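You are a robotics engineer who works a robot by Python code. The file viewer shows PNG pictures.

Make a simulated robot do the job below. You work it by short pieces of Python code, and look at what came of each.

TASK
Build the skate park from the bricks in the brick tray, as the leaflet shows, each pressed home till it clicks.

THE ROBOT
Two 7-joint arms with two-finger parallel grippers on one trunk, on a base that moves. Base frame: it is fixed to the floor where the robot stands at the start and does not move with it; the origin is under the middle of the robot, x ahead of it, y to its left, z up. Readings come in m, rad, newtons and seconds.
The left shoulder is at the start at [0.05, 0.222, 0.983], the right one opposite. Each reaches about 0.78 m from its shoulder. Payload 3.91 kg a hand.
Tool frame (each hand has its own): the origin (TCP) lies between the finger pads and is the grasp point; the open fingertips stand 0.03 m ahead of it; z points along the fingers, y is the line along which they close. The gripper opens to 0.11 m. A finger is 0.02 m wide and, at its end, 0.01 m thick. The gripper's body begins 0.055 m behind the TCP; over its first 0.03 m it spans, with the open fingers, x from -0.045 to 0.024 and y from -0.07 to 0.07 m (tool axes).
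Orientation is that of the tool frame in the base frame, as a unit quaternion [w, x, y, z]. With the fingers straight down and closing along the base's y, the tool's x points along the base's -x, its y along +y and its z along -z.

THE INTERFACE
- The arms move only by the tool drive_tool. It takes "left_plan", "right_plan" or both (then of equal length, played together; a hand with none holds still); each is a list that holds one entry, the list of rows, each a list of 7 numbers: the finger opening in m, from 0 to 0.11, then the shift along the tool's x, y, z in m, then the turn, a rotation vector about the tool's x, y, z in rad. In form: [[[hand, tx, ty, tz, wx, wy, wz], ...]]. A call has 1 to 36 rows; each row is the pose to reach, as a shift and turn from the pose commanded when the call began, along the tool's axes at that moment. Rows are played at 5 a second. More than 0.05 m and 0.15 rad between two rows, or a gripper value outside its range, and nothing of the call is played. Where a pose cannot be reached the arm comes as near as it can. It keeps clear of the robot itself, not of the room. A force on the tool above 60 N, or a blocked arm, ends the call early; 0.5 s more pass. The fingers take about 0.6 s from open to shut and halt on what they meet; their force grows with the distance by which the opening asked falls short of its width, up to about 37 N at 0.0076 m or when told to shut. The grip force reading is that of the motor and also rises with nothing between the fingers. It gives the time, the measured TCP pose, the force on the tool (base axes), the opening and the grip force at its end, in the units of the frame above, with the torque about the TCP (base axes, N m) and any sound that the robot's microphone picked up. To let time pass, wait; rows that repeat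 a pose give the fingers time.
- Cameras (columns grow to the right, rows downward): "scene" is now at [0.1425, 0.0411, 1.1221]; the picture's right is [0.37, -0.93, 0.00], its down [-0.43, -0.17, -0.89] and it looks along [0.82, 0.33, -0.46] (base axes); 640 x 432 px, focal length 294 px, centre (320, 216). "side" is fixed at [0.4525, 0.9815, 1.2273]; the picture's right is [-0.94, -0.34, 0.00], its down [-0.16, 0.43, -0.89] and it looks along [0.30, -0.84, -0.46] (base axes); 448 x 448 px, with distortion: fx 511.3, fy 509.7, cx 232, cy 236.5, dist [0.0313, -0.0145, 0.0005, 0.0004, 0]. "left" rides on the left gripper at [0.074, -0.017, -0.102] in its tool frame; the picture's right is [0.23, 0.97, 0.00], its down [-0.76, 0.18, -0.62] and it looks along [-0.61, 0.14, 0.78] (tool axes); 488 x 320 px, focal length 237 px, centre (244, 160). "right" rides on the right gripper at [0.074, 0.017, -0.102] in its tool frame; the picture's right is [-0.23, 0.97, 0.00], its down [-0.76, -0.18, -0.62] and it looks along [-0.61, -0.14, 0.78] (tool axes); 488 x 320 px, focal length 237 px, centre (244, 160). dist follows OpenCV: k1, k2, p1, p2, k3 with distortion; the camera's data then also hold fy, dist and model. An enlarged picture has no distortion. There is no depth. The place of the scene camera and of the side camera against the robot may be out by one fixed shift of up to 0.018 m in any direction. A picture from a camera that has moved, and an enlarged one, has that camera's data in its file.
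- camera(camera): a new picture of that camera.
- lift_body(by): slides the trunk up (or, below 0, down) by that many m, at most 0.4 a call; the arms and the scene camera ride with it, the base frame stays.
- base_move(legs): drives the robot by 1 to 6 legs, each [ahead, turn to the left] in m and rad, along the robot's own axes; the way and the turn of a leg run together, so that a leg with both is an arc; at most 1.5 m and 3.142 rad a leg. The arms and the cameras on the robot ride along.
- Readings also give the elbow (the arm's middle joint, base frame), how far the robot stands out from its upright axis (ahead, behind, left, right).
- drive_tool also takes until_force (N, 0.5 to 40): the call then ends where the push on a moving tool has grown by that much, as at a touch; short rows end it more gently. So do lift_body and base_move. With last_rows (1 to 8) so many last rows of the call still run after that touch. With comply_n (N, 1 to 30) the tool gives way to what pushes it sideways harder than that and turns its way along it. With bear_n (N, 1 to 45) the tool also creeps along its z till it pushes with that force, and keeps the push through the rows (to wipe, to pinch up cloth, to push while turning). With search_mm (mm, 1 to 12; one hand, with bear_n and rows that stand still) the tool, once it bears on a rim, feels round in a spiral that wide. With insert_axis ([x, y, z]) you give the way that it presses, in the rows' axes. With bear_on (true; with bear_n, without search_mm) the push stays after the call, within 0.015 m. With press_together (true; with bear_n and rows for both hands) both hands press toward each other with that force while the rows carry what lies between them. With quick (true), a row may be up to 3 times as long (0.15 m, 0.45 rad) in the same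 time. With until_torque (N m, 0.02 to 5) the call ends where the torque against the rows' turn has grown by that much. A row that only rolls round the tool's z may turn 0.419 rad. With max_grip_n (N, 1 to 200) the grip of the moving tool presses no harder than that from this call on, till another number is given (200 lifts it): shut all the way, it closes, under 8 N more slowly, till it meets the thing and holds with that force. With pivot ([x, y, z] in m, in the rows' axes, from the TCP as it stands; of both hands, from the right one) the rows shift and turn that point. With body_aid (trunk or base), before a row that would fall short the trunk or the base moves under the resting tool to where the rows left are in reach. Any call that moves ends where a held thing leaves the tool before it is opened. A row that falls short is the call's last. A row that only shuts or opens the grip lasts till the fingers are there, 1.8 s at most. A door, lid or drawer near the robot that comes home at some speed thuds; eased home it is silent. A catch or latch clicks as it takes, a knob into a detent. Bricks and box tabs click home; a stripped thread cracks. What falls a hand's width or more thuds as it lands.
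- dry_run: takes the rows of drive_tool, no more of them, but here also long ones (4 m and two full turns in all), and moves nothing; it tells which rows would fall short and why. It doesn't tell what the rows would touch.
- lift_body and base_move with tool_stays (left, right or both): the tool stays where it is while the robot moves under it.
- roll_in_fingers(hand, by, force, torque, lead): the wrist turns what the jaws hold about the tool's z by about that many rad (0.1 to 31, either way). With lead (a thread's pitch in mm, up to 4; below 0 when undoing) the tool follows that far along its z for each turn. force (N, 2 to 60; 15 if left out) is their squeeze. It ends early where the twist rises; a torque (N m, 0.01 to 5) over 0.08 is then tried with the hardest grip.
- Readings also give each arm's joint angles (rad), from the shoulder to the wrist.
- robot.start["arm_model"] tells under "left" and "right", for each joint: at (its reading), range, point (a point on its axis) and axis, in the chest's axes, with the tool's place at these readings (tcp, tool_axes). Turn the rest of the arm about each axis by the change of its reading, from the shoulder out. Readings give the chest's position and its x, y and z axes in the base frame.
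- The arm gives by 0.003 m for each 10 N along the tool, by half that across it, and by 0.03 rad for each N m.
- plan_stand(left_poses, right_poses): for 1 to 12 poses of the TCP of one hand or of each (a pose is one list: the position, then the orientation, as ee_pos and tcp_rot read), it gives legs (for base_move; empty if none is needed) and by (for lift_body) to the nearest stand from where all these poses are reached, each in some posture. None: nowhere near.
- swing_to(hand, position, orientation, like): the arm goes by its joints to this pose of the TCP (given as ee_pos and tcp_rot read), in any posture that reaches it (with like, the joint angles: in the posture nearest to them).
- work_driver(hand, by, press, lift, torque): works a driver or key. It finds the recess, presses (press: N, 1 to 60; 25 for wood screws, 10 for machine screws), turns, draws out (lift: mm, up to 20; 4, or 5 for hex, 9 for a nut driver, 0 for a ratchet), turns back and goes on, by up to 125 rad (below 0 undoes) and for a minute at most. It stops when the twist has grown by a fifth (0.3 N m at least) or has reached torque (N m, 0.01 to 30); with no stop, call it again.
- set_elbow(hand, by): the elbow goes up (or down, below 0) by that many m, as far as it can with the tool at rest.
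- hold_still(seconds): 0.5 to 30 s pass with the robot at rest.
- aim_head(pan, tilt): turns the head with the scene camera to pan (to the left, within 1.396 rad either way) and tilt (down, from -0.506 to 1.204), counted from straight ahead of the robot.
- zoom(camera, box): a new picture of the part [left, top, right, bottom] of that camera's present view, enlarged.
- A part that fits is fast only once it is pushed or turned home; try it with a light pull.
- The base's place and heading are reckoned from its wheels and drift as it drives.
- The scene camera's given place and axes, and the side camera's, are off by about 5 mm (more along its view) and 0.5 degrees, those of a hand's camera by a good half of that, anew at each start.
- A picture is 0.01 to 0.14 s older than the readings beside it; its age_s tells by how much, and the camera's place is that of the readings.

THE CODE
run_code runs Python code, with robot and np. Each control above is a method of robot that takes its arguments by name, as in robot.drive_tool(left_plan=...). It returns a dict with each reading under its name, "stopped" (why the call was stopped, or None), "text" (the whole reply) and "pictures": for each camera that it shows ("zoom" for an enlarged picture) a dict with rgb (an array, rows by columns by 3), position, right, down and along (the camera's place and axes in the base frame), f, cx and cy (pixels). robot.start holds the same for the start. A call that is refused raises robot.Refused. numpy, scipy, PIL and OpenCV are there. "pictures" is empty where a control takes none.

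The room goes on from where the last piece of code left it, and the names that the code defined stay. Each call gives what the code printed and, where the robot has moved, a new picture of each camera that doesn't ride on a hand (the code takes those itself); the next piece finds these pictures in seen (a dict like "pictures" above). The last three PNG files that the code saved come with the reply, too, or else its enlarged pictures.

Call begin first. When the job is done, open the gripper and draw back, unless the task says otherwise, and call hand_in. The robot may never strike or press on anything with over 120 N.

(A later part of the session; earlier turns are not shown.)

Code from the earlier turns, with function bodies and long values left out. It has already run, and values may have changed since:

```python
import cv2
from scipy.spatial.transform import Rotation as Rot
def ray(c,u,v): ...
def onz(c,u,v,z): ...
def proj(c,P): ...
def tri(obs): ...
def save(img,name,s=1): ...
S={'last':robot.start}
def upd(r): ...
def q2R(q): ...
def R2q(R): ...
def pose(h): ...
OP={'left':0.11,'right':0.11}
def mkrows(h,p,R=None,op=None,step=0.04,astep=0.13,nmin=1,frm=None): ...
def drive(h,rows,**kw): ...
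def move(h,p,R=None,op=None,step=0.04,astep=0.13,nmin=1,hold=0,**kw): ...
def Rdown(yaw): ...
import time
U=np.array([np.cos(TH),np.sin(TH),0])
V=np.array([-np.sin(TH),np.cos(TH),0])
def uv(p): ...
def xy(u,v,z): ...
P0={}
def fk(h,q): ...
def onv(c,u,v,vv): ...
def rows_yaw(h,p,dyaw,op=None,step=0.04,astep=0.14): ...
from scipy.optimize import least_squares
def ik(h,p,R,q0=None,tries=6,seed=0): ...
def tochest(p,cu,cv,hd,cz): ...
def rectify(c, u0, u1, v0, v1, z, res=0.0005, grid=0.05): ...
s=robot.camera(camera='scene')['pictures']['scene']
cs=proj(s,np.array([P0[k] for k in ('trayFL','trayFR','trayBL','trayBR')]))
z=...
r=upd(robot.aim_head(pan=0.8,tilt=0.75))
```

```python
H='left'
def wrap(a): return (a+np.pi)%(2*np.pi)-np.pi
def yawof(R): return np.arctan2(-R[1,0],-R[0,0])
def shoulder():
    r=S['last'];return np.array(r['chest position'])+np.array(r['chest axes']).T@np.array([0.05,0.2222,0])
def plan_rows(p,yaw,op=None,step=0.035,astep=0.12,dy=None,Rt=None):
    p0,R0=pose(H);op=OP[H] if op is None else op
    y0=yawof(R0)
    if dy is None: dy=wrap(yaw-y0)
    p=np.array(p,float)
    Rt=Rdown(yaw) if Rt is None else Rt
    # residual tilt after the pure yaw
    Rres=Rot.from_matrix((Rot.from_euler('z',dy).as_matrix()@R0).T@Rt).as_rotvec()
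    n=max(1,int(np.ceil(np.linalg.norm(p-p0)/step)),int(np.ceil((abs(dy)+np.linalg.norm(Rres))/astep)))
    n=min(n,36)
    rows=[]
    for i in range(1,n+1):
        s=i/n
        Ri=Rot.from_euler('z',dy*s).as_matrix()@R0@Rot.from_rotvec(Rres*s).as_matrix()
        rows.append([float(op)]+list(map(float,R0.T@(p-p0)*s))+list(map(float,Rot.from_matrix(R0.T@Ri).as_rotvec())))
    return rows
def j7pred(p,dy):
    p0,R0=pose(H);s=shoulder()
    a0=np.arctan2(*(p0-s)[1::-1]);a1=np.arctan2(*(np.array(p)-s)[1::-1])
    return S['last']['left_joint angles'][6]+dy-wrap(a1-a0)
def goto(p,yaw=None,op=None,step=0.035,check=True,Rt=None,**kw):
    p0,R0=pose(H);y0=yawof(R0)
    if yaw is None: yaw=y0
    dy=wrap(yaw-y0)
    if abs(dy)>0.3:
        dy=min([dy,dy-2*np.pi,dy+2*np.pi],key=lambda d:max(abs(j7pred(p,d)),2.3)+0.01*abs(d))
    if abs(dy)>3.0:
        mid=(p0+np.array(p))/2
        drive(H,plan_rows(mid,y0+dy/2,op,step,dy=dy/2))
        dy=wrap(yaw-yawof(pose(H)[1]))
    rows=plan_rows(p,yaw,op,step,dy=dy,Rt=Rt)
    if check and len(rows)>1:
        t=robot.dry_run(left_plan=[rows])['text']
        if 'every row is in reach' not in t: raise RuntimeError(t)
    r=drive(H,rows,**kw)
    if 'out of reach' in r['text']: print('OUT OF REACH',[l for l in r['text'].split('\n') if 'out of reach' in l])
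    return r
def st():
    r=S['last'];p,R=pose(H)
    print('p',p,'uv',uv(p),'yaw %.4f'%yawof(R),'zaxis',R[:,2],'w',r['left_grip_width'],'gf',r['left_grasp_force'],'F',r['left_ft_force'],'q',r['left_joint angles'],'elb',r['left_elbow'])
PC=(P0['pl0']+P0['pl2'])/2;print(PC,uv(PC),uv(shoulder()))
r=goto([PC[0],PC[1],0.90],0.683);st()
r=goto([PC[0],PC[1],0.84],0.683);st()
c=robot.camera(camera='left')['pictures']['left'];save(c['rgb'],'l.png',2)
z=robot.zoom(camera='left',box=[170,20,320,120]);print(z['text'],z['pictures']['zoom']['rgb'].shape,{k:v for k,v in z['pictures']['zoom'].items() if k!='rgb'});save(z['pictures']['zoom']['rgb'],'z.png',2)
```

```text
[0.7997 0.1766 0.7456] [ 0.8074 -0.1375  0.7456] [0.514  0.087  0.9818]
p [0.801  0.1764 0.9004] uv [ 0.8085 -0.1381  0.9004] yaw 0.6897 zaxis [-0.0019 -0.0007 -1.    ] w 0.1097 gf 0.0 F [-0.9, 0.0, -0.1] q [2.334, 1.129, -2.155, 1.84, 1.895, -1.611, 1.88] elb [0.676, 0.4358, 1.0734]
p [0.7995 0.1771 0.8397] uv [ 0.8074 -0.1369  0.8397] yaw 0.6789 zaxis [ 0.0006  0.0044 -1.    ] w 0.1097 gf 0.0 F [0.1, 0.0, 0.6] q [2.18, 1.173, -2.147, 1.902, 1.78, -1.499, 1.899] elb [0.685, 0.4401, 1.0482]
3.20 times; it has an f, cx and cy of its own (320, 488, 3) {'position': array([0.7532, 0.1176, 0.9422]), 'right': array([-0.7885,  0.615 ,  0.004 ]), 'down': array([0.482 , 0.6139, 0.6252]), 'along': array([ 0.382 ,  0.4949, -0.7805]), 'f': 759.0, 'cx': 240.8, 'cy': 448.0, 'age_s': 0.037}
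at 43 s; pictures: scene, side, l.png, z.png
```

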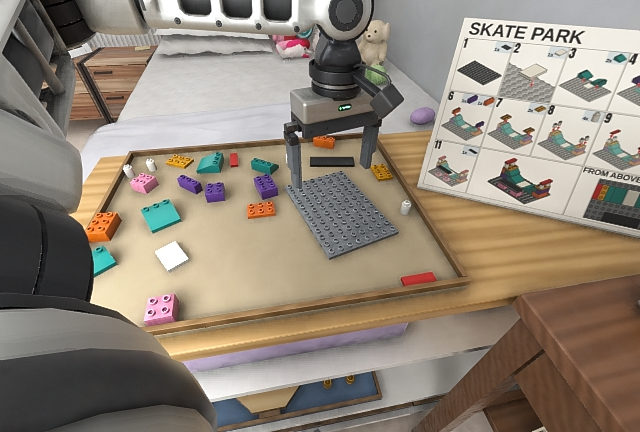

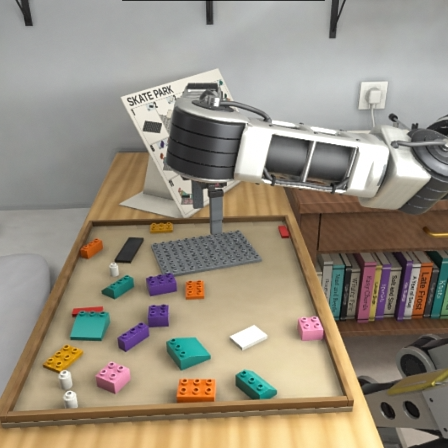

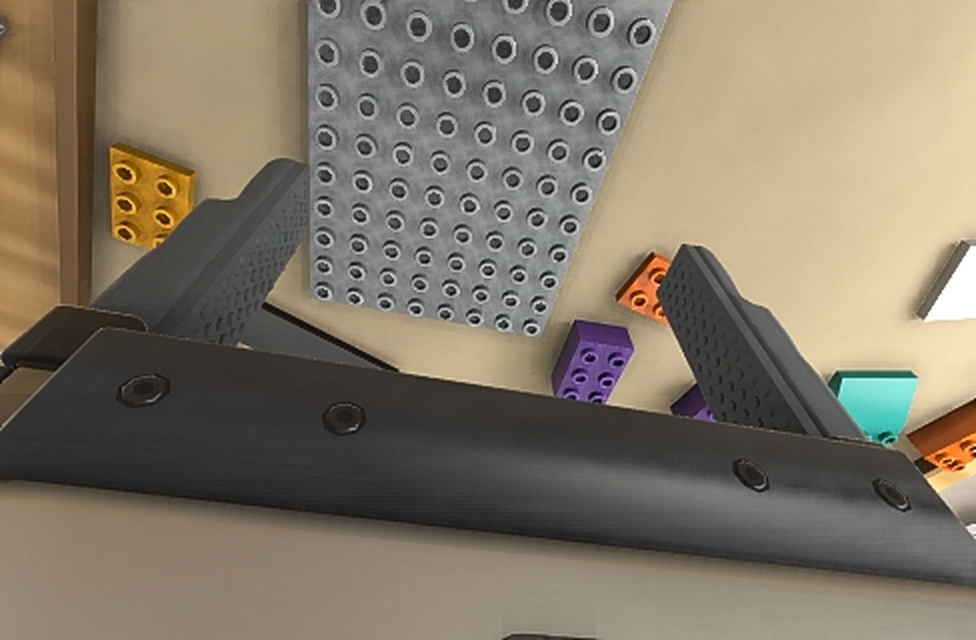

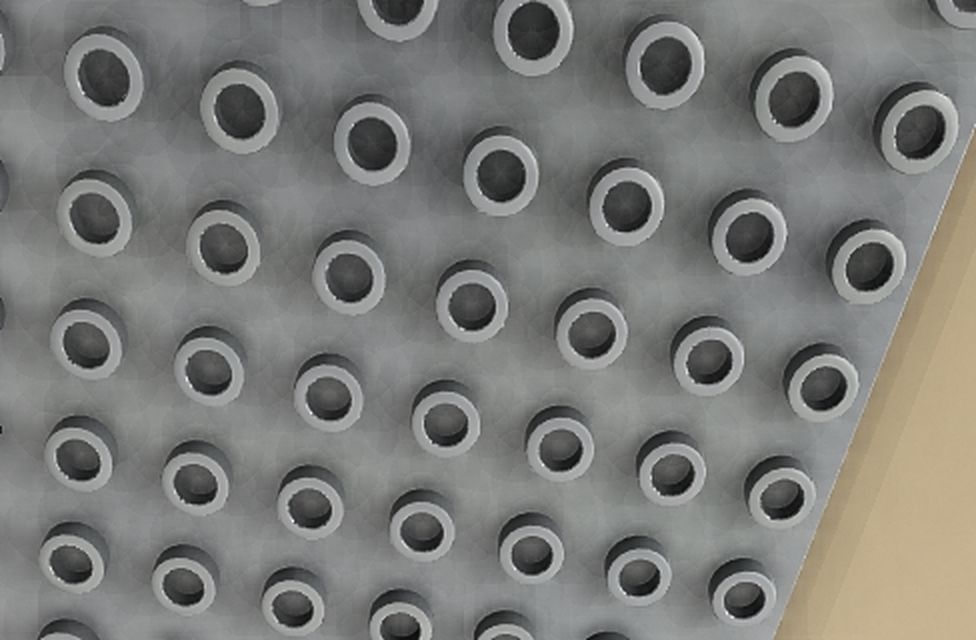

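```python
from scipy import ndimage as ndi
def mosaic(cam='left',x0=122,y0=0,nx=2,ny=2,s=4,W=488,Hh=320):
    tw,th=W/s,Hh/s;rows=[];c0=None
    for j in range(ny):
        row=[]
        for i in range(nx):
            z=robot.zoom(camera=cam,box=[x0+i*tw,y0+j*th,x0+(i+1)*tw,y0+(j+1)*th])['pictures']['zoom']
            if c0 is None:c0=dict(z)
            row.append(z['rgb'])
        rows.append(np.hstack(row))
    c0['rgb']=np.ascontiguousarray(np.vstack(rows));return c0
def fresh():
    r=upd(robot.hold_still(seconds=0.5));return r
def snap(**kw):
    c=mosaic('left',**kw);c['tcp'],c['R']=pose(H);c['w']=S['last']['left_grip_width'];return c
t0=time.time();fresh();c=snap(x0=81.33,nx=2,ny=2,s=3);print(time.time()-t0,c['rgb'].shape,c['f'],c['cx'],c['cy'])
Rt=c['R'];print(Rt.T@(c['position']-c['tcp']),Rt.T@c['right'],Rt.T@c['down'],Rt.T@c['along'])
def rectp(c,o,ex,ey,xs,ys):
    X,Y=np.meshgrid(xs,ys);P=o+X[...,None]*ex+Y[...,None]*ey
    px=(proj(c,P)-0.5).astype(np.float32)
    im=cv2.remap(c['rgb'],px[...,0],px[...,1],cv2.INTER_CUBIC)
    h,w=c['rgb'].shape[:2]
    ok=(px[...,0]>0)&(px[...,0]<w-1)&(px[...,1]>0)&(px[...,1]<h-1)
    return im,ok
ex=np.array([np.cos(0.683),np.sin(0.683),0]);ey=np.array([-ex[1],ex[0],0])
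im,ok=rectp(c,np.array([PC[0],PC[1],0.749]),ex,-ey,np.arange(-0.11,0.11,0.0002),np.arange(-0.08,0.08,0.0002))
save(im,'r.png');save(c['rgb'],'m.png')
```

```text
2.139385461807251 (640, 976, 3) 711.4 488.0 479.9
[ 0.0731 -0.0173 -0.1027] [ 0.2316  0.9728 -0.0014] [-0.7619  0.1805 -0.6221] [-0.6049  0.1452  0.783 ]
at 44 s; pictures: scene, side, r.png, m.png
```

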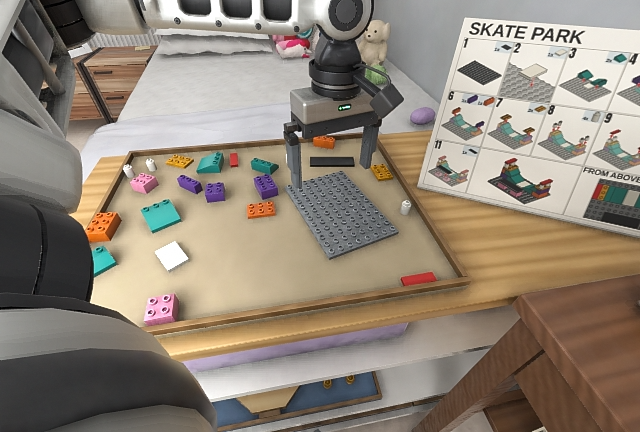

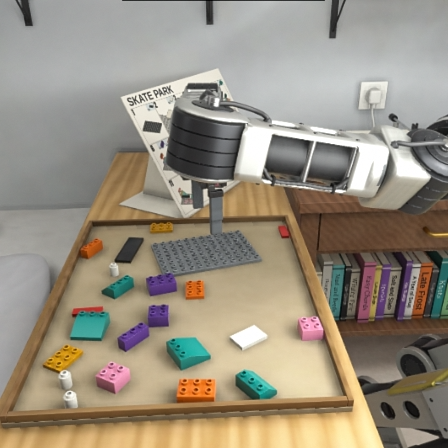

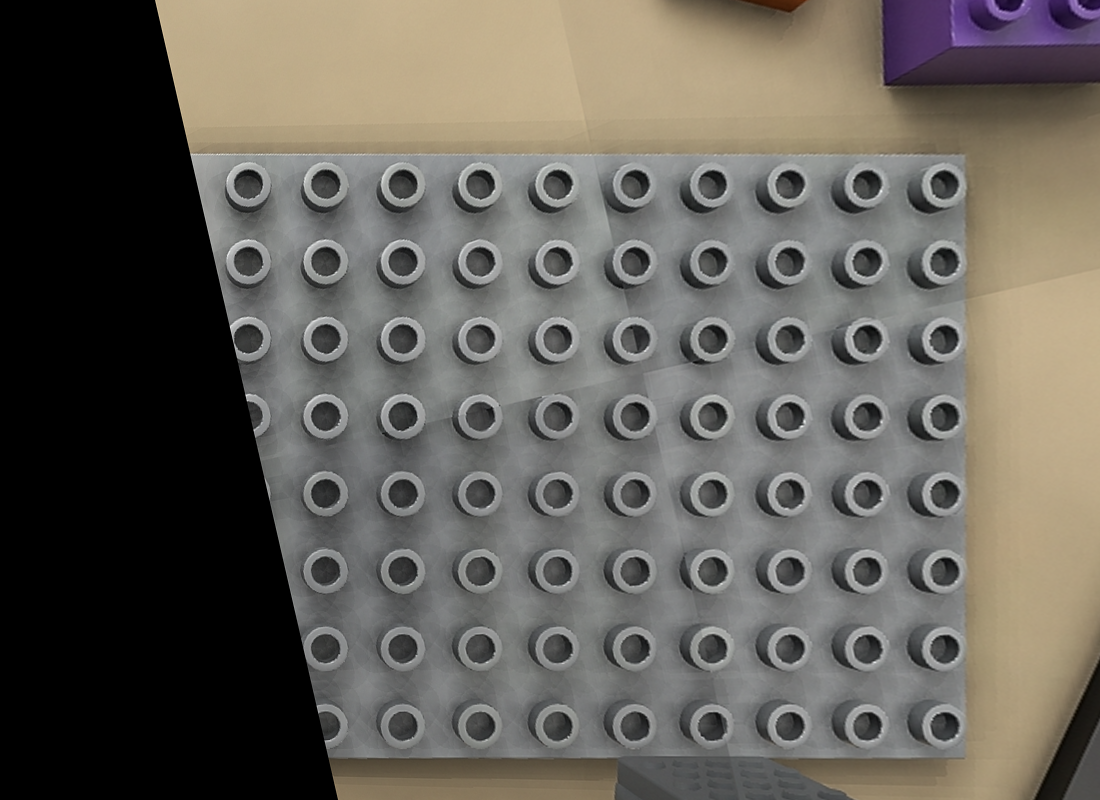

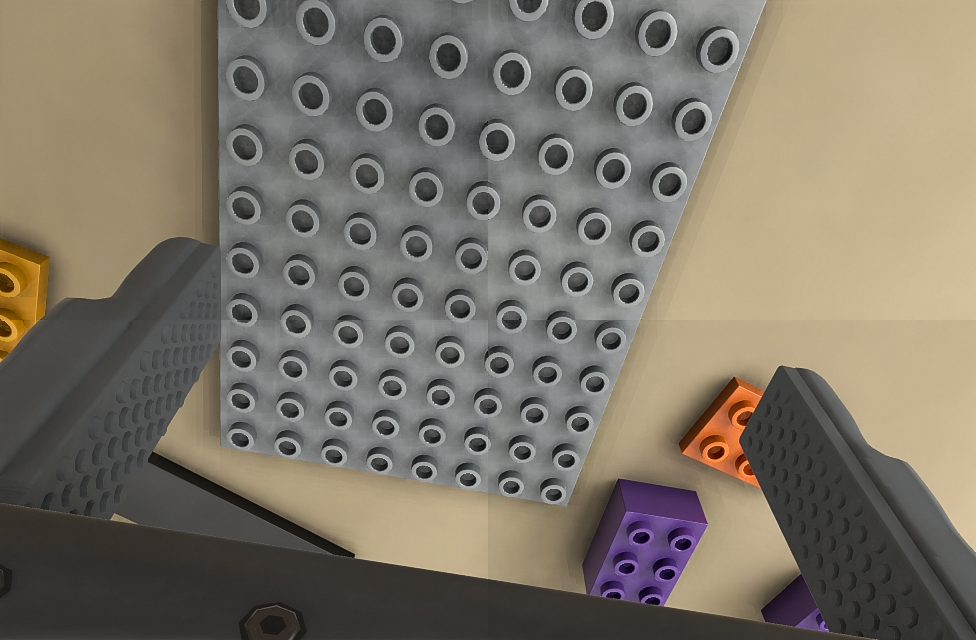

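```python
CAL=[c]
for dx,dy,z,yaw in [(-0.03,0,0.80,0.683),(0.03,0.0,0.80,0.683),(0,0,0.86,1.5),(0,0,0.80,1.5),(0,0,0.81,-0.2),(0,0,0.86,-0.9),(0,0,0.80,-0.9),(0,0,0.81,-1.7),(0.03,0,0.80,-2.46),(-0.03,0,0.80,-2.46),(0.03,0,0.87,-2.46),(0,0,0.81,-3.3)]:
    p=np.array([PC[0],PC[1],z])+dx*ex+dy*ey
    goto(p,yaw);fresh();c=snap(x0=81.33,nx=2,ny=2,s=3);CAL.append(c)
    Rt=c['R'];print(c['tcp']-p,Rt[:,2],Rt.T@(c['position']-c['tcp']),Rt.T@c['along'],S['last']['left_joint angles'][6])
```

```text
[-0.002   0.0003 -0.0002] [-0.0013  0.0038 -1.    ] [ 0.0713 -0.0192 -0.1024] [-0.6065  0.1392  0.7828] 2.026
[0.0001 0.0008 0.0026] [ 0.002  -0.0056 -1.    ] [ 0.0705 -0.0181 -0.101 ] [-0.6064  0.1403  0.7827] 1.813
[ 0.002  -0.0024 -0.0025] [ 0.  0. -1.] [ 0.0729 -0.0188 -0.1025] [-0.6082  0.14    0.7813] 2.714
[-0.0021  0.0006 -0.0011] [ 0.0015  0.0014 -1.    ] [ 0.0725 -0.0196 -0.1028] [-0.606   0.1426  0.7826] 2.742
[0.0026 0.0006 0.0003] [ 0.  0. -1.] [ 0.0724 -0.0159 -0.1015] [-0.6077  0.142   0.7814] 1.031
[-0.0005  0.0014  0.0011] [-0.0044 -0.0045 -1.    ] [ 0.0717 -0.0171 -0.1017] [-0.606   0.1431  0.7825] 0.323
[ 0.0016 -0.0009  0.0013] [ 0.0044  0.009  -1.    ] [ 0.0718 -0.017  -0.1008] [-0.6059  0.1417  0.7829] 0.346
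[-0.0019 -0.0015 -0.0023] [-0.0017 -0.0041 -1.    ] [ 0.0755 -0.0157 -0.1021] [-0.6083  0.1412  0.7811] -0.463
[-0.0002  0.0018  0.0007] [-0.0012 -0.0026 -1.    ] [ 0.0752 -0.017  -0.1022] [-0.6065  0.1415  0.7824] -1.332
[ 0.0012  0.0004 -0.0005] [ 0.0007 -0.0019 -1.    ] [ 0.0746 -0.0171 -0.0998] [-0.6061  0.1421  0.7826] -1.119
[-0.0016 -0.0002 -0.001 ] [-0.002   0.0057 -1.    ] [ 0.0763 -0.0154 -0.1025] [-0.6065  0.1415  0.7824] -1.333
[0.0022 0.0004 0.0011] [ 0.002  -0.0002 -1.    ] [ 0.0744 -0.0165 -0.1022] [-0.6074  0.1449  0.781 ] -2.063
at 67 s; pictures: scene, side, 156_zoom.png, 157_zoom.png, 158_zoom.png
```

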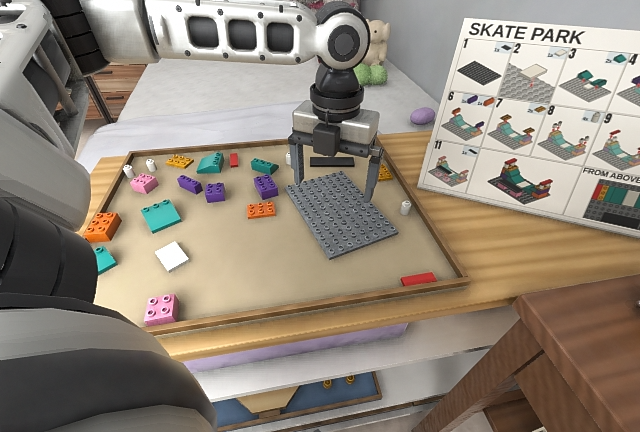

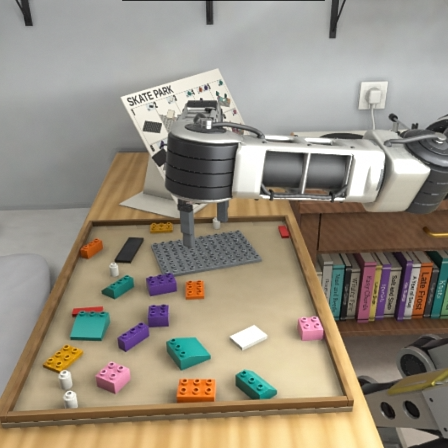

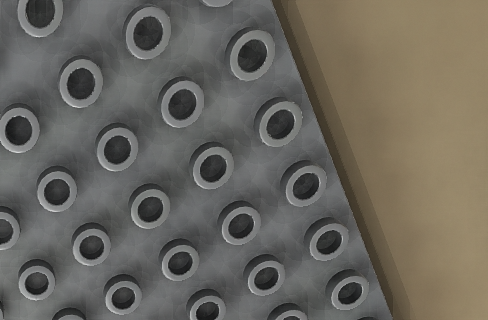

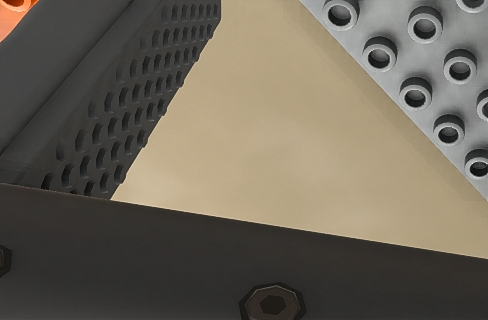

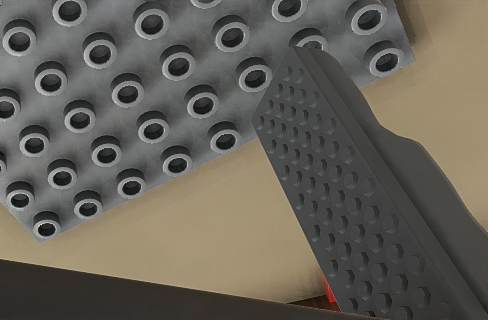

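```python
def tiny(): 
    save(np.zeros((8,8,3)),'none.png')
def mon(n,dt=0.5):
    for i in range(n):
        r=upd(robot.hold_still(seconds=dt));z=robot.zoom(camera='left',box=[200,20,281.33,73.33])['pictures']['zoom']
        g=cv2.cvtColor(z['rgb'],cv2.COLOR_RGB2GRAY).astype(np.float32)
        if i==0:g0=g
        sh=cv2.phaseCorrelate(g0,g)[0]
        print(r['t'],r['left_ee_pos'],r['left_tcp_rot'],r['chest position'],z['position'],z['along'],np.round(sh,2))
mon(4)
goto([PC[0],PC[1],0.81],-2.46);st()
mon(8)
tiny()
```

```text
67.5 [0.8019, 0.177, 0.8111] [0.0, 0.997, -0.079, 0.001] [0.2821, 0.113, 0.9827] [0.8779 0.1816 0.9135] [-0.621  -0.0478 -0.7823] [0. 0.]
68.0 [0.8019, 0.177, 0.8111] [0.0, 0.997, -0.079, 0.001] [0.2821, 0.113, 0.9827] [0.8779 0.1816 0.9135] [-0.621  -0.0478 -0.7823] [ 0.09 -0.08]
68.5 [0.8019, 0.177, 0.8111] [0.0, 0.997, -0.079, 0.001] [0.2821, 0.113, 0.9827] [0.8779 0.1817 0.9135] [-0.6211 -0.0478 -0.7822] [ 0.22 -0.09]
69.0 [0.8019, 0.177, 0.8111] [0.0, 0.997, -0.079, 0.001] [0.2821, 0.113, 0.9827] [0.8779 0.1817 0.9135] [-0.6211 -0.0478 -0.7822] [ 0.3  -0.07]
p [0.7983 0.1742 0.81  ] uv [ 0.8051 -0.1392  0.81  ] yaw -2.4538 zaxis [ 0.0044 -0.0005 -1.    ] w 0.1097 gf 0.2 F [0.0, 0.2, -0.2] q [2.0, 1.203, -2.021, 1.92, 1.695, -1.475, -1.213] elb [0.6859, 0.4389, 1.0216]
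71.5 [0.7982, 0.1742, 0.8098] [0.0, 0.942, 0.335, 0.001] [0.2814, 0.1138, 0.981] [0.8458 0.2345 0.9118] [-0.3804 -0.4926 -0.7827] [0. 0.]
72.0 [0.7982, 0.1742, 0.8097] [0.0, 0.942, 0.334, 0.001] [0.2814, 0.1138, 0.981] [0.8459 0.2345 0.9118] [-0.3807 -0.4924 -0.7827] [-0.04  0.21]
72.5 [0.7982, 0.1742, 0.8098] [0.0, 0.942, 0.334, 0.001] [0.2814, 0.1138, 0.981] [0.8459 0.2345 0.9118] [-0.3807 -0.4924 -0.7827] [-0.27  0.08]
73.0 [0.7982, 0.1742, 0.8098] [0.0, 0.942, 0.334, 0.001] [0.2814, 0.1138, 0.981] [0.8459 0.2345 0.9119] [-0.3806 -0.4924 -0.7827] [-0.51 -0.08]
73.6 [0.7982, 0.1742, 0.8098] [0.0, 0.942, 0.334, 0.001] [0.2814, 0.1138, 0.981] [0.8459 0.2345 0.9119] [-0.3806 -0.4924 -0.7827] [-0.53 -0.09]
74.1 [0.7982, 0.1742, 0.8098] [0.0, 0.942, 0.334, 0.001] [0.2814, 0.1138, 0.981] [0.8459 0.2345 0.9118] [-0.3807 -0.4924 -0.7827] [-0.31  0.05]
74.6 [0.7982, 0.1742, 0.8098] [0.0, 0.942, 0.334, 0.001] [0.2814, 0.1138, 0.981] [0.8459 0.2345 0.9118] [-0.3807 -0.4924 -0.7827] [-0.31  0.05]
75.1 [0.7982, 0.1742, 0.8098] [0.0, 0.942, 0.334, 0.001] [0.2814, 0.1138, 0.981] [0.8459 0.2345 0.9118] [-0.3807 -0.4924 -0.7827] [-0.31  0.04]
at 75 s; pictures: scene, side, none.png
```

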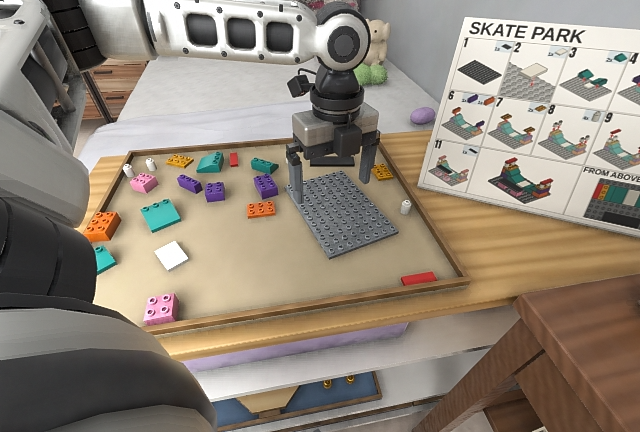

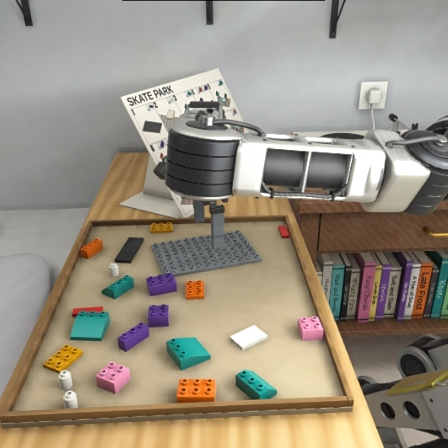

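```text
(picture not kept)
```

```python
RES=0.0002
def ring_tpl(ri=3.15,ro=4.6,half=5.4):
    n=int(half/0.2);y,x=np.mgrid[-n:n+1,-n:n+1]*0.2;r=np.hypot(x,y)
    t=1/(1+np.exp(-(r-ri)/0.12))-0.6/(1+np.exp(-(r-ro)/0.12))
    m=(r<=half)&(r>=2.0)
    t=t-t[m].mean();t[~m]=0
    return t.astype(np.float32),m.astype(np.float32)
TPL,TM=ring_tpl()
def ncc(g):
    g=g.astype(np.float32);n=TM.sum()
    a=cv2.filter2D(g,-1,TPL);m=cv2.filter2D(g,-1,TM)/n;v=cv2.filter2D(g*g,-1,TM)-n*m*m
    return a/np.sqrt(np.maximum(v,n*9)*(TPL**2).sum())
def find_rings(c,o,ex,ey,hx,hy,thr=0.6):
    xs=np.arange(-hx,hx,RES);ys=np.arange(-hy,hy,RES)
    im,ok=rectp(c,o,ex,ey,xs,ys);g=im.astype(np.float32).mean(2)
    s=ncc(g);ok=ndi.binary_erosion(ok,iterations=26)
    mx=(s==ndi.maximum_filter(s,31))&(s>thr)&ok
    out=[]
    for y,x in zip(*np.nonzero(mx)):
        dx=0.5*(s[y,x-1]-s[y,x+1])/(s[y,x-1]-2*s[y,x]+s[y,x+1]);dy=0.5*(s[y-1,x]-s[y+1,x])/(s[y-1,x]-2*s[y,x]+s[y+1,x])
        a,b=xs[x]+dx*RES,ys[y]+dy*RES
        out.append([a,b,s[y,x],*proj(c,o+a*ex+b*ey)])
    return np.array(out).reshape(-1,5),im
o=np.array([PC[0],PC[1],0.743])
DET=[]
for c in CAL:
    d,im=find_rings(c,o,ex,ey,0.11,0.08);DET.append(d)
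    ph=np.angle(np.exp(2j*np.pi*(d[:,:2]/0.016-0.5)).mean(0))/2/np.pi*16
    print(len(d),d[:,2].mean().round(2),d[:,:2].min(0),d[:,:2].max(0),ph)
tiny()
```

```text
72 0.83 [-0.06   -0.0667] [0.0837 0.0452] [-4.2114  5.2565]
71 0.83 [-0.0911 -0.0686] [0.0525 0.0437] [-3.3027  3.4863]
56 0.82 [-0.0264 -0.0679] [0.085  0.0438] [-2.7876  3.9752]
77 0.83 [-0.0896 -0.0738] [0.0865 0.0384] [-1.6099 -1.6559]
72 0.82 [-0.0901 -0.0737] [0.0853 0.038 ] [-2.4021 -1.919 ]
78 0.83 [-0.0867 -0.0627] [0.0878 0.0485] [ 0.553  -7.0834]
89 0.86 [-0.0834 -0.0628] [0.092 0.049] [ 4.2879 -6.8758]
83 0.83 [-0.0824 -0.0625] [0.092  0.0485] [ 4.7774 -7.0062]
81 0.85 [-0.0782 -0.0657] [0.0969 0.0457] [-6.5685  5.9659]
74 0.85 [-0.0445 -0.0702] [0.0986 0.0416] [-4.9411  1.7225]
60 0.83 [-0.0758 -0.0693] [0.0348 0.0413] [-4.4259  2.0239]
87 0.85 [-0.0764 -0.0717] [0.0989 0.0401] [-4.6768  0.2412]
65 0.83 [-0.0814 -0.0596] [0.0942 0.0364] [ 6.3896 -3.6483]
at 75 s; pictures: none.png
```

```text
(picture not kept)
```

```python
cxs=[-4.2,-3.3,-2.8,-1.6,-2.4,0.5,4.3,4.8,9.4,11.06,11.6,11.3,6.4];cys=[-10.7,-12.5,-12,-17.7,-17.9,-7.1,-6.9,-7,-10,-14.3,-14,-15.8,-19.6]
cys[12]=-19.6
OBS=[]
for k,(c,d) in enumerate(zip(CAL,DET)):
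    ij=(d[:,:2]-np.array([cxs[k],cys[k]])/1000)/0.0159+np.array([5.5,3.5])
    I=np.round(ij);good=(np.abs(ij-I).max(1)<0.2)&(d[:,2]>0.72)
    OBS.append((I[good]-[5.5,3.5],d[good,3:5]));print(k,good.sum(),I[good].min(0),I[good].max(0))
def camR(c): 
    M=np.stack([c['right'],c['down'],c['along']],1);u,_,vt=np.linalg.svd(M);return u@vt
def pnp(c,g,px,pitch=0.016):
    # camera pose in plate frame (origin: centre, at stud tops)
    Rp=np.stack([ex,ey,[0,0,1]],1);R0=Rp.T@camR(c);t0=Rp.T@(c['position']-o)
    G=np.c_[g*pitch,np.zeros(len(g))]
    def f(x):
        R=R0@Rot.from_rotvec(x[:3]).as_matrix();Q=(G-t0-x[3:6])@R
        return (np.c_[c['cx']+c['f']*Q[:,0]/Q[:,2],c['cy']+c['f']*Q[:,1]/Q[:,2]]-px).ravel()
    s=least_squares(f,np.zeros(6),loss='soft_l1',f_scale=0.5,x_scale=[1,1,1,.1,.1,.1])
    return R0@Rot.from_rotvec(s.x[:3]).as_matrix(),t0+s.x[3:6],np.sqrt(np.mean(s.fun**2)),s.x
PN=[pnp(c,*ob) for c,ob in zip(CAL,OBS)]
for x in PN: print(round(x[2],3),x[3])
tiny()
```

```text
0 72 [ 2. -0.] [11.  7.]
1 71 [-0. -0.] [9. 7.]
2 55 [ 4. -0.] [11.  7.]
3 73 [-0. -0.] [11.  7.]
4 68 [-0. -0.] [11.  7.]
5 76 [0. 0.] [11.  7.]
6 89 [-0. -0.] [11.  7.]
7 82 [0. 0.] [11.  7.]
8 80 [-0. -0.] [11.  7.]
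9 74 [2. 0.] [11.  7.]
10 60 [0. 0.] [7. 7.]
11 87 [-0. -0.] [11.  7.]
12 62 [-0.  1.] [11.  7.]
0.052 [-0.0014  0.0023  0.0006  0.0039  0.0101  0.0003]
0.069 [-0.0027  0.0049 -0.0004  0.0028  0.0115  0.0001]
0.063 [-0.0018  0.0055  0.0013  0.0023  0.0109  0.0008]
0.05 [-0.0005  0.0037  0.0004  0.0023  0.0171  0.    ]
0.077 [-0.0015  0.0009 -0.0003  0.0022  0.0174  0.0005]
0.066 [-0.0012  0.0032 -0.0003 -0.0017  0.0072  0.0014]
0.055 [-0.0005  0.0032  0.0006 -0.0052  0.0071  0.0007]
0.104 [-0.0009  0.0035  0.0001 -0.0057  0.0078  0.0015]
0.08 [ 0.0001  0.0018 -0.0002 -0.0095  0.0107  0.001 ]
0.063 [-0.0029  0.002  -0.0007 -0.0103  0.0149  0.0004]
0.075 [-0.0016  0.0011  0.0013 -0.0104  0.0147  0.0019]
0.044 [-0.0022  0.0033  0.001  -0.0106  0.0169  0.0006]
0.061 [ 0.0002  0.0032 -0.0013 -0.0059  0.02    0.0005]
at 75 s; pictures: none.png
```

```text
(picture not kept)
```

```python
Rp0=np.stack([ex,ey,[0,0,1]],1)
Rnom=np.mean([c['R'].T@camR(c) for c in CAL],0);u_,_,vt_=np.linalg.svd(Rnom);Rnom=u_@vt_
tnom=np.array([0.074,-0.017,-0.102])
print(np.mean([c['R'].T@(c['position']-c['tcp']) for c in CAL],0))
def he_res(x,src):
    Rp=Rot.from_rotvec(x[0:3]).as_matrix()@Rp0;op=o+x[3:6];Rc=Rnom@Rot.from_rotvec(x[6:9]).as_matrix();tc=tnom+x[9:12];s=1+x[12]
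    out=[]
    for c,pn in zip(CAL,PN):
        Rcam=Rp@pn[0];tcam=op+Rp@pn[1]*s
        Rt=Rcam@Rc.T;tt=tcam-Rt@tc
        if 't' in src: out.append(np.r_[(tt-c['tcp'])*1000,Rot.from_matrix(Rt@c['R'].T).as_rotvec()*500])
        if 'c' in src:
            R2=camR(c)@Rnom.T;t2=c['position']-R2@tnom-x[13:16]
            out.append(np.r_[(tt-t2)*1000,Rot.from_matrix(Rt@R2.T).as_rotvec()*500])
    return np.r_[np.array(out).ravel(),x[13:16]*(1 if src=='tc' else 1e5)]
for src in ('t','c','tc'):
    s=least_squares(he_res,np.zeros(16),args=(src,),x_scale=0.001)
    print(src,s.x,s.fun[:-3].reshape(-1,6).std(0))
HE=s.x.copy()
Rc=Rnom@Rot.from_rotvec(HE[6:9]).as_matrix();tc=tnom+HE[9:12];print(Rc,tc)
print(np.sqrt(np.diag(np.linalg.inv(s.jac.T@s.jac)))*0.7)
tiny()
```

```text
[ 0.0733 -0.0173 -0.1019]
t [ 0.     -0.0003 -0.0012  0.0096 -0.0085  0.0341 -0.0013  0.0023  0.0011 -0.0075 -0.0024 -0.0337 -0.0058  0.      0.      0.    ] [0.5501 0.7545 0.4734 0.5914 0.6591 0.8699]
c [-0.0004 -0.0003 -0.0017  0.0114 -0.0084 -0.0154 -0.0013  0.0019  0.0015 -0.0059 -0.0022  0.0132  0.0083 -0.      0.     -0.    ] [0.614  0.5003 0.4944 0.4643 0.5283 0.4695]
tc [-0.0002 -0.0003 -0.0014  0.0097 -0.0085  0.0094 -0.0013  0.0021  0.0013 -0.0067 -0.0023 -0.0102  0.0012  0.0018  0.0002 -0.0001] [0.6548 0.6978 0.5089 0.5452 0.5963 0.699 ]
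[[ 0.2281 -0.7611 -0.6072]
 [ 0.9736  0.1768  0.1442]
 [-0.0024 -0.6241  0.7814]] [ 0.0673 -0.0193 -0.1122]
[0.0003 0.0003 0.0074 0.0002 0.0002 0.0302 0.0003 0.0046 0.0058 0.0004 0.0005 0.0303 0.0043 0.0003 0.0003 0.0003]
at 75 s; pictures: none.png
```

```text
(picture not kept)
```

```python
def f2(y):
    x=np.zeros(16);x[[0,1,2,3,4,5,6,7,8,9,10,13,14,15]]=y
    return np.r_[he_res(x,'tc'),y[2]*3000-y[8]*0]
s=least_squares(f2,np.zeros(14),x_scale=0.001);HE=np.zeros(16);HE[[0,1,2,3,4,5,6,7,8,9,10,13,14,15]]=s.x;print(HE)
Rc=Rnom@Rot.from_rotvec(HE[6:9]).as_matrix();tc=tnom+HE[9:12];CSH=HE[13:16]
# plate frame: origin at centre of stud tops; x=ex (far), y=ey (+v), z up
PL={'o':o+HE[3:6],'yaw':0.683+HE[2]}
def Rz(a): return Rot.from_euler('z',a).as_matrix()
def setcam(c,p,R):
    c=dict(c);M=R@Rc;c['position']=p+R@tc;c['right'],c['down'],c['along']=M[:,0],M[:,1],M[:,2];c['tcp']=p;c['R']=R;return c
def snap(x0=81.33,y0=0,nx=2,ny=2,s=3):
    c=mosaic('left',x0=x0,y0=y0,nx=nx,ny=ny,s=s);p,R=pose(H)
    R2=camR(c)@Rnom.T;p2=c['position']-R2@tnom-CSH
    Rm=Rot.from_matrix([R,R2]).mean().as_matrix()
    c=setcam(c,(p+p2)/2,Rm);c['w']=S['last']['left_grip_width'];return c
def fitcam(c,G,px):
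    # G world points, px pixels -> corrected tool pose
    def f(x):
        R=c['R']@Rot.from_rotvec(x[:3]).as_matrix();p=c['tcp']+x[3:6]
        Q=(G-(p+R@tc))@(R@Rc)
        return np.r_[(np.c_[c['cx']+c['f']*Q[:,0]/Q[:,2],c['cy']+c['f']*Q[:,1]/Q[:,2]]-px).ravel(),x[:3]*0.1/0.002]
    s=least_squares(f,np.zeros(6),loss='soft_l1',f_scale=0.3,x_scale=[1,1,1,.1,.1,.1])
    return c['tcp']+s.x[3:6],c['R']@Rot.from_rotvec(s.x[:3]).as_matrix(),np.sqrt(np.mean(s.fun[:-3]**2)),s.fun[:-3].reshape(-1,2)
COVER=set()
def onplate(c,verbose=True):
    # returns the picture with its camera placed exactly against the plate model PL
    Rp=Rz(PL['yaw']);c0=c
    for it in range(2):
        d,im=find_rings(c,PL['o'],Rp[:,0],Rp[:,1],0.104,0.072,thr=0.68)
        ph=np.angle(np.exp(2j*np.pi*(d[:,:2]/0.016-0.5)).mean(0))/2/np.pi*0.016
        ij=(d[:,:2]-ph)/0.016+[5.5,3.5];I=np.round(ij)
        good=(np.abs(ij-I).max(1)<(0.12 if it==0 else 0.03))&(I[:,0]>=0)&(I[:,0]<=11)&(I[:,1]>=0)&(I[:,1]<=7)
        good&=np.array([(11-int(a),7-int(b)) not in COVER for a,b in I])
        G=PL['o']+np.c_[(I[good]-[5.5,3.5])*0.016,np.zeros(good.sum())]@Rp.T
        p,R,rms,res=fitcam(c,G,d[good,3:5]);c=setcam(c,p,R)
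    c['n']=int(good.sum());c['rms']=rms;c['dp']=p-c0['tcp'];c['dr']=Rot.from_matrix(R@c0['R'].T).as_rotvec()
    if verbose: print('plate: n',c['n'],'rms %.2f'%rms,'dp mm',c['dp']*1000,'dr mrad',c['dr']*1000)
    return c
def rel(d=(0,0,0),w=(0,0,0),op=None,n=None,hold=0,step=0.03,**kw):
    d=np.array(d,float);w=np.array(w,float);op=OP[H] if op is None else op
    if n is None:n=max(1,int(np.ceil(np.linalg.norm(d)/step)),int(np.ceil(np.linalg.norm(w)/0.12)))
    rows=[[float(op)]+list(map(float,d*(i+1)/n))+list(map(float,w*(i+1)/n)) for i in range(n)]
    return drive(H,rows+[rows[-1]]*hold,**kw)
c=onplate(snap());prev=c
for d,w in [((0.001,0,0),(0,0,0)),((0,0.001,0),(0,0,0)),((0,0,0.01),(0,0,0)),((-0.0003,0,0),(0,0,0)),((0,-0.002,0),(0,0.005,0)),((0,0,0),(0,0,0.01)),((0,0,-0.01),(0,0,0))]:
    rel(d,w);c=onplate(snap());print(d,w,'->',prev['R'].T@(c['tcp']-prev['tcp'])*1000,Rot.from_matrix(prev['R'].T@c['R']).as_rotvec()*1000);prev=c
tiny()
```

```text
[-0.0002 -0.0003 -0.      0.0097 -0.0085 -0.0006 -0.0013  0.003   0.0002 -0.0068 -0.0023  0.      0.      0.0018  0.0002 -0.0001]
plate: n 74 rms 0.05 dp mm [ 0.2366  1.1412 -0.2501] dr mrad [-0.522  -0.0345  0.0083]
plate: n 74 rms 0.06 dp mm [-0.2202  0.1643  0.0148] dr mrad [-0.2552  0.7154  0.319 ]
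(0.001, 0, 0) (0, 0, 0) -> [ 0.9344  0.376  -0.0473] [-0.1299 -0.0122 -0.0684]
plate: n 74 rms 0.06 dp mm [-0.1835 -0.6039 -0.1441] dr mrad [ 0.234   0.3846 -0.3576]
(0, 0.001, 0) (0, 0, 0) -> [-0.5015  0.9891  0.0489] [0.3581 0.3728 0.2825]
plate: n 74 rms 0.06 dp mm [ 0.2681 -0.4372  0.2394] dr mrad [-0.2215  0.3097 -0.3886]
(0, 0, 0.01) (0, 0, 0) -> [ 0.4    -0.8448  9.7233] [ 0.5853 -0.3609 -0.4453]
plate: n 74 rms 0.06 dp mm [ 0.2496 -0.3967  0.2574] dr mrad [-0.3532  0.1466  0.4312]
(-0.0003, 0, 0) (0, 0, 0) -> [-0.0459  0.0466 -0.1159] [-0.3803  0.1143  0.2033]
plate: n 75 rms 0.07 dp mm [ 0.5978 -0.1262 -0.1179] dr mrad [-0.5865 -0.028  -0.0368]
(0, -0.002, 0) (0, 0.005, 0) -> [ 0.5789 -1.1817 -0.0712] [-0.5908  0.1126 -0.0074]
plate: n 75 rms 0.06 dp mm [-0.2068 -0.0327 -0.0597] dr mrad [0.7939 0.2895 1.8588]
(0, 0, 0) (0, 0, 0.01) -> [ 0.0625 -0.0969 -0.1267] [-0.2033  0.1468  8.211 ]
plate: n 74 rms 0.06 dp mm [ 0.3097 -0.1224  0.1347] dr mrad [0.5134 0.5308 0.5277]
(0, 0, -0.01) (0, 0, 0) -> [ -0.9957  -0.4469 -10.3371] [-0.2614  0.4899  0.9996]
at 78 s; pictures: scene, side, none.png
```

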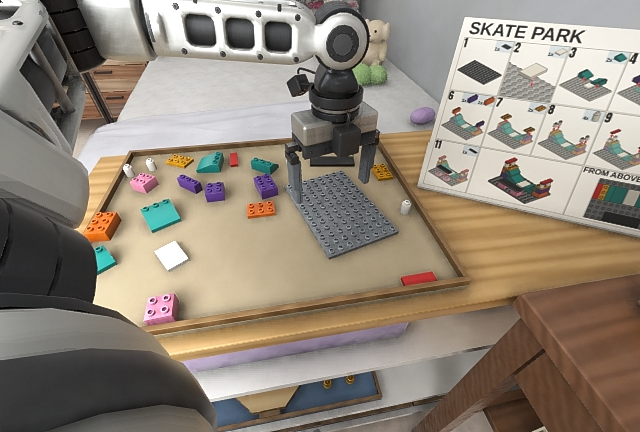

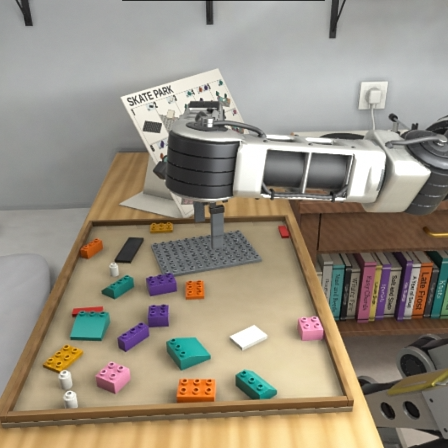

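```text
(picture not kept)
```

```python
goto(PL['o']+[0,0,0.05],PL['yaw']-np.pi,op=0.0);rel(hold=3);st()
c=onplate(snap());print('tcp above studs',c['tcp']-PL['o'],c['R'][:,2])
r=rel((0,0,0.028),n=14,until_force=3);print(r['text'])
c=onplate(snap());print('tcp above studs',c['tcp']-PL['o'],c['R'][:,2]);ctouch=c
save(c['rgb'],'m.png')
z=robot.zoom(camera='side',box=[180,215,255,290])['pictures']['zoom'];save(z['rgb'],'z.png',2)
r=fresh();print(r['left_ft_force'])
rel((0,0,-0.03));st()
```

```text
p [0.809  0.1675 0.7927] uv [ 0.8125 -0.1494  0.7927] yaw -2.4608 zaxis [-0.0013  0.0038 -1.    ] w 0.0 gf 29.1 F [0.4, -0.4, -0.1] q [1.937, 1.162, -2.018, 1.861, 1.677, -1.429, -1.234] elb [0.6935, 0.4295, 1.0199]
plate: n 50 rms 0.09 dp mm [ 1.2125  0.665  -0.5385] dr mrad [-0.1602 -0.9625  0.2825]
tcp above studs [0.0007 0.0007 0.0497] [-0.0005  0.0039 -1.    ]
STOP stopped in row 14 (left hand): the force on the tool changed by as much as was asked; the commanded pose now lies on the row's line, as far along as the tool got
t: 83.4
left_ee_pos: [0.8107, 0.1697, 0.7694]
left_tcp_rot: [-0.002, 0.943, 0.334, 0.0]
left_ft_force: [0.3, 0.3, 0.7]
left_ft_torque: [-0.01, 0.03, -0.01]
left_grip_width: 0.0
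left_grasp_force: 28.3
left_joint angles: [1.913, 1.152, -2.066, 1.857, 1.651, -1.363, -1.229]
left_elbow: [0.6958, 0.4277, 1.0176]
right_ee_pos: [0.3327, -0.2431, 1.0761]
right_tcp_rot: [0.0, 0.279, 0.96, 0.001]
right_ft_force: [0.3, -0.1, -0.1]
right_ft_torque: [0.0, 0.01, -0.02]
right_grip_width: 0.1101
right_grasp_force: 0.0
right_joint angles: [2.946, 1.107, -2.023, 2.033, -0.667, 2.018, -2.138]
right_elbow: [0.0985, -0.3383, 1.1256]
left joints allow a turn about the tool's z of: [1.745, -4.189]
trunk travel left (down, up): [-0.223, 0.259]
robot x, y, heading: [0.2764, 0.1171, -0.571]
stands out: [0.478, 0.293, 0.556, 0.549]
chest position: [0.2813, 0.1138, 0.9812]
chest axes: [[0.8438, -0.5366, 0.0001], [0.5366, 0.8438, 0.0], [-0.0001, 0.0, 1.0]]
head pan, tilt: [0.801, 0.75]
stopped in row 14 (left hand): the force on the tool changed by as much as was asked; the commanded pose now lies on the row's line, as far along as the tool got
plate: n 43 rms 0.15 dp mm [ 0.0469 -1.0049 -0.0616] dr mrad [0.0306 0.1975 0.9267]
tcp above studs [0.0008 0.0007 0.027 ] [-0.0007  0.0037 -1.    ]
[0.0, 0.1, 0.2]
p [0.8113 0.1698 0.7996] uv [ 0.8155 -0.1481  0.7996] yaw -2.4582 zaxis [-0.0007  0.0019 -1.    ] w 0.0 gf 28.7 F [0.7, 0.9, 0.9] q [1.962, 1.161, -2.025, 1.857, 1.689, -1.443, -1.239] elb [0.6921, 0.4303, 1.025]
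at 85 s; pictures: scene, side, m.png, z.png
```

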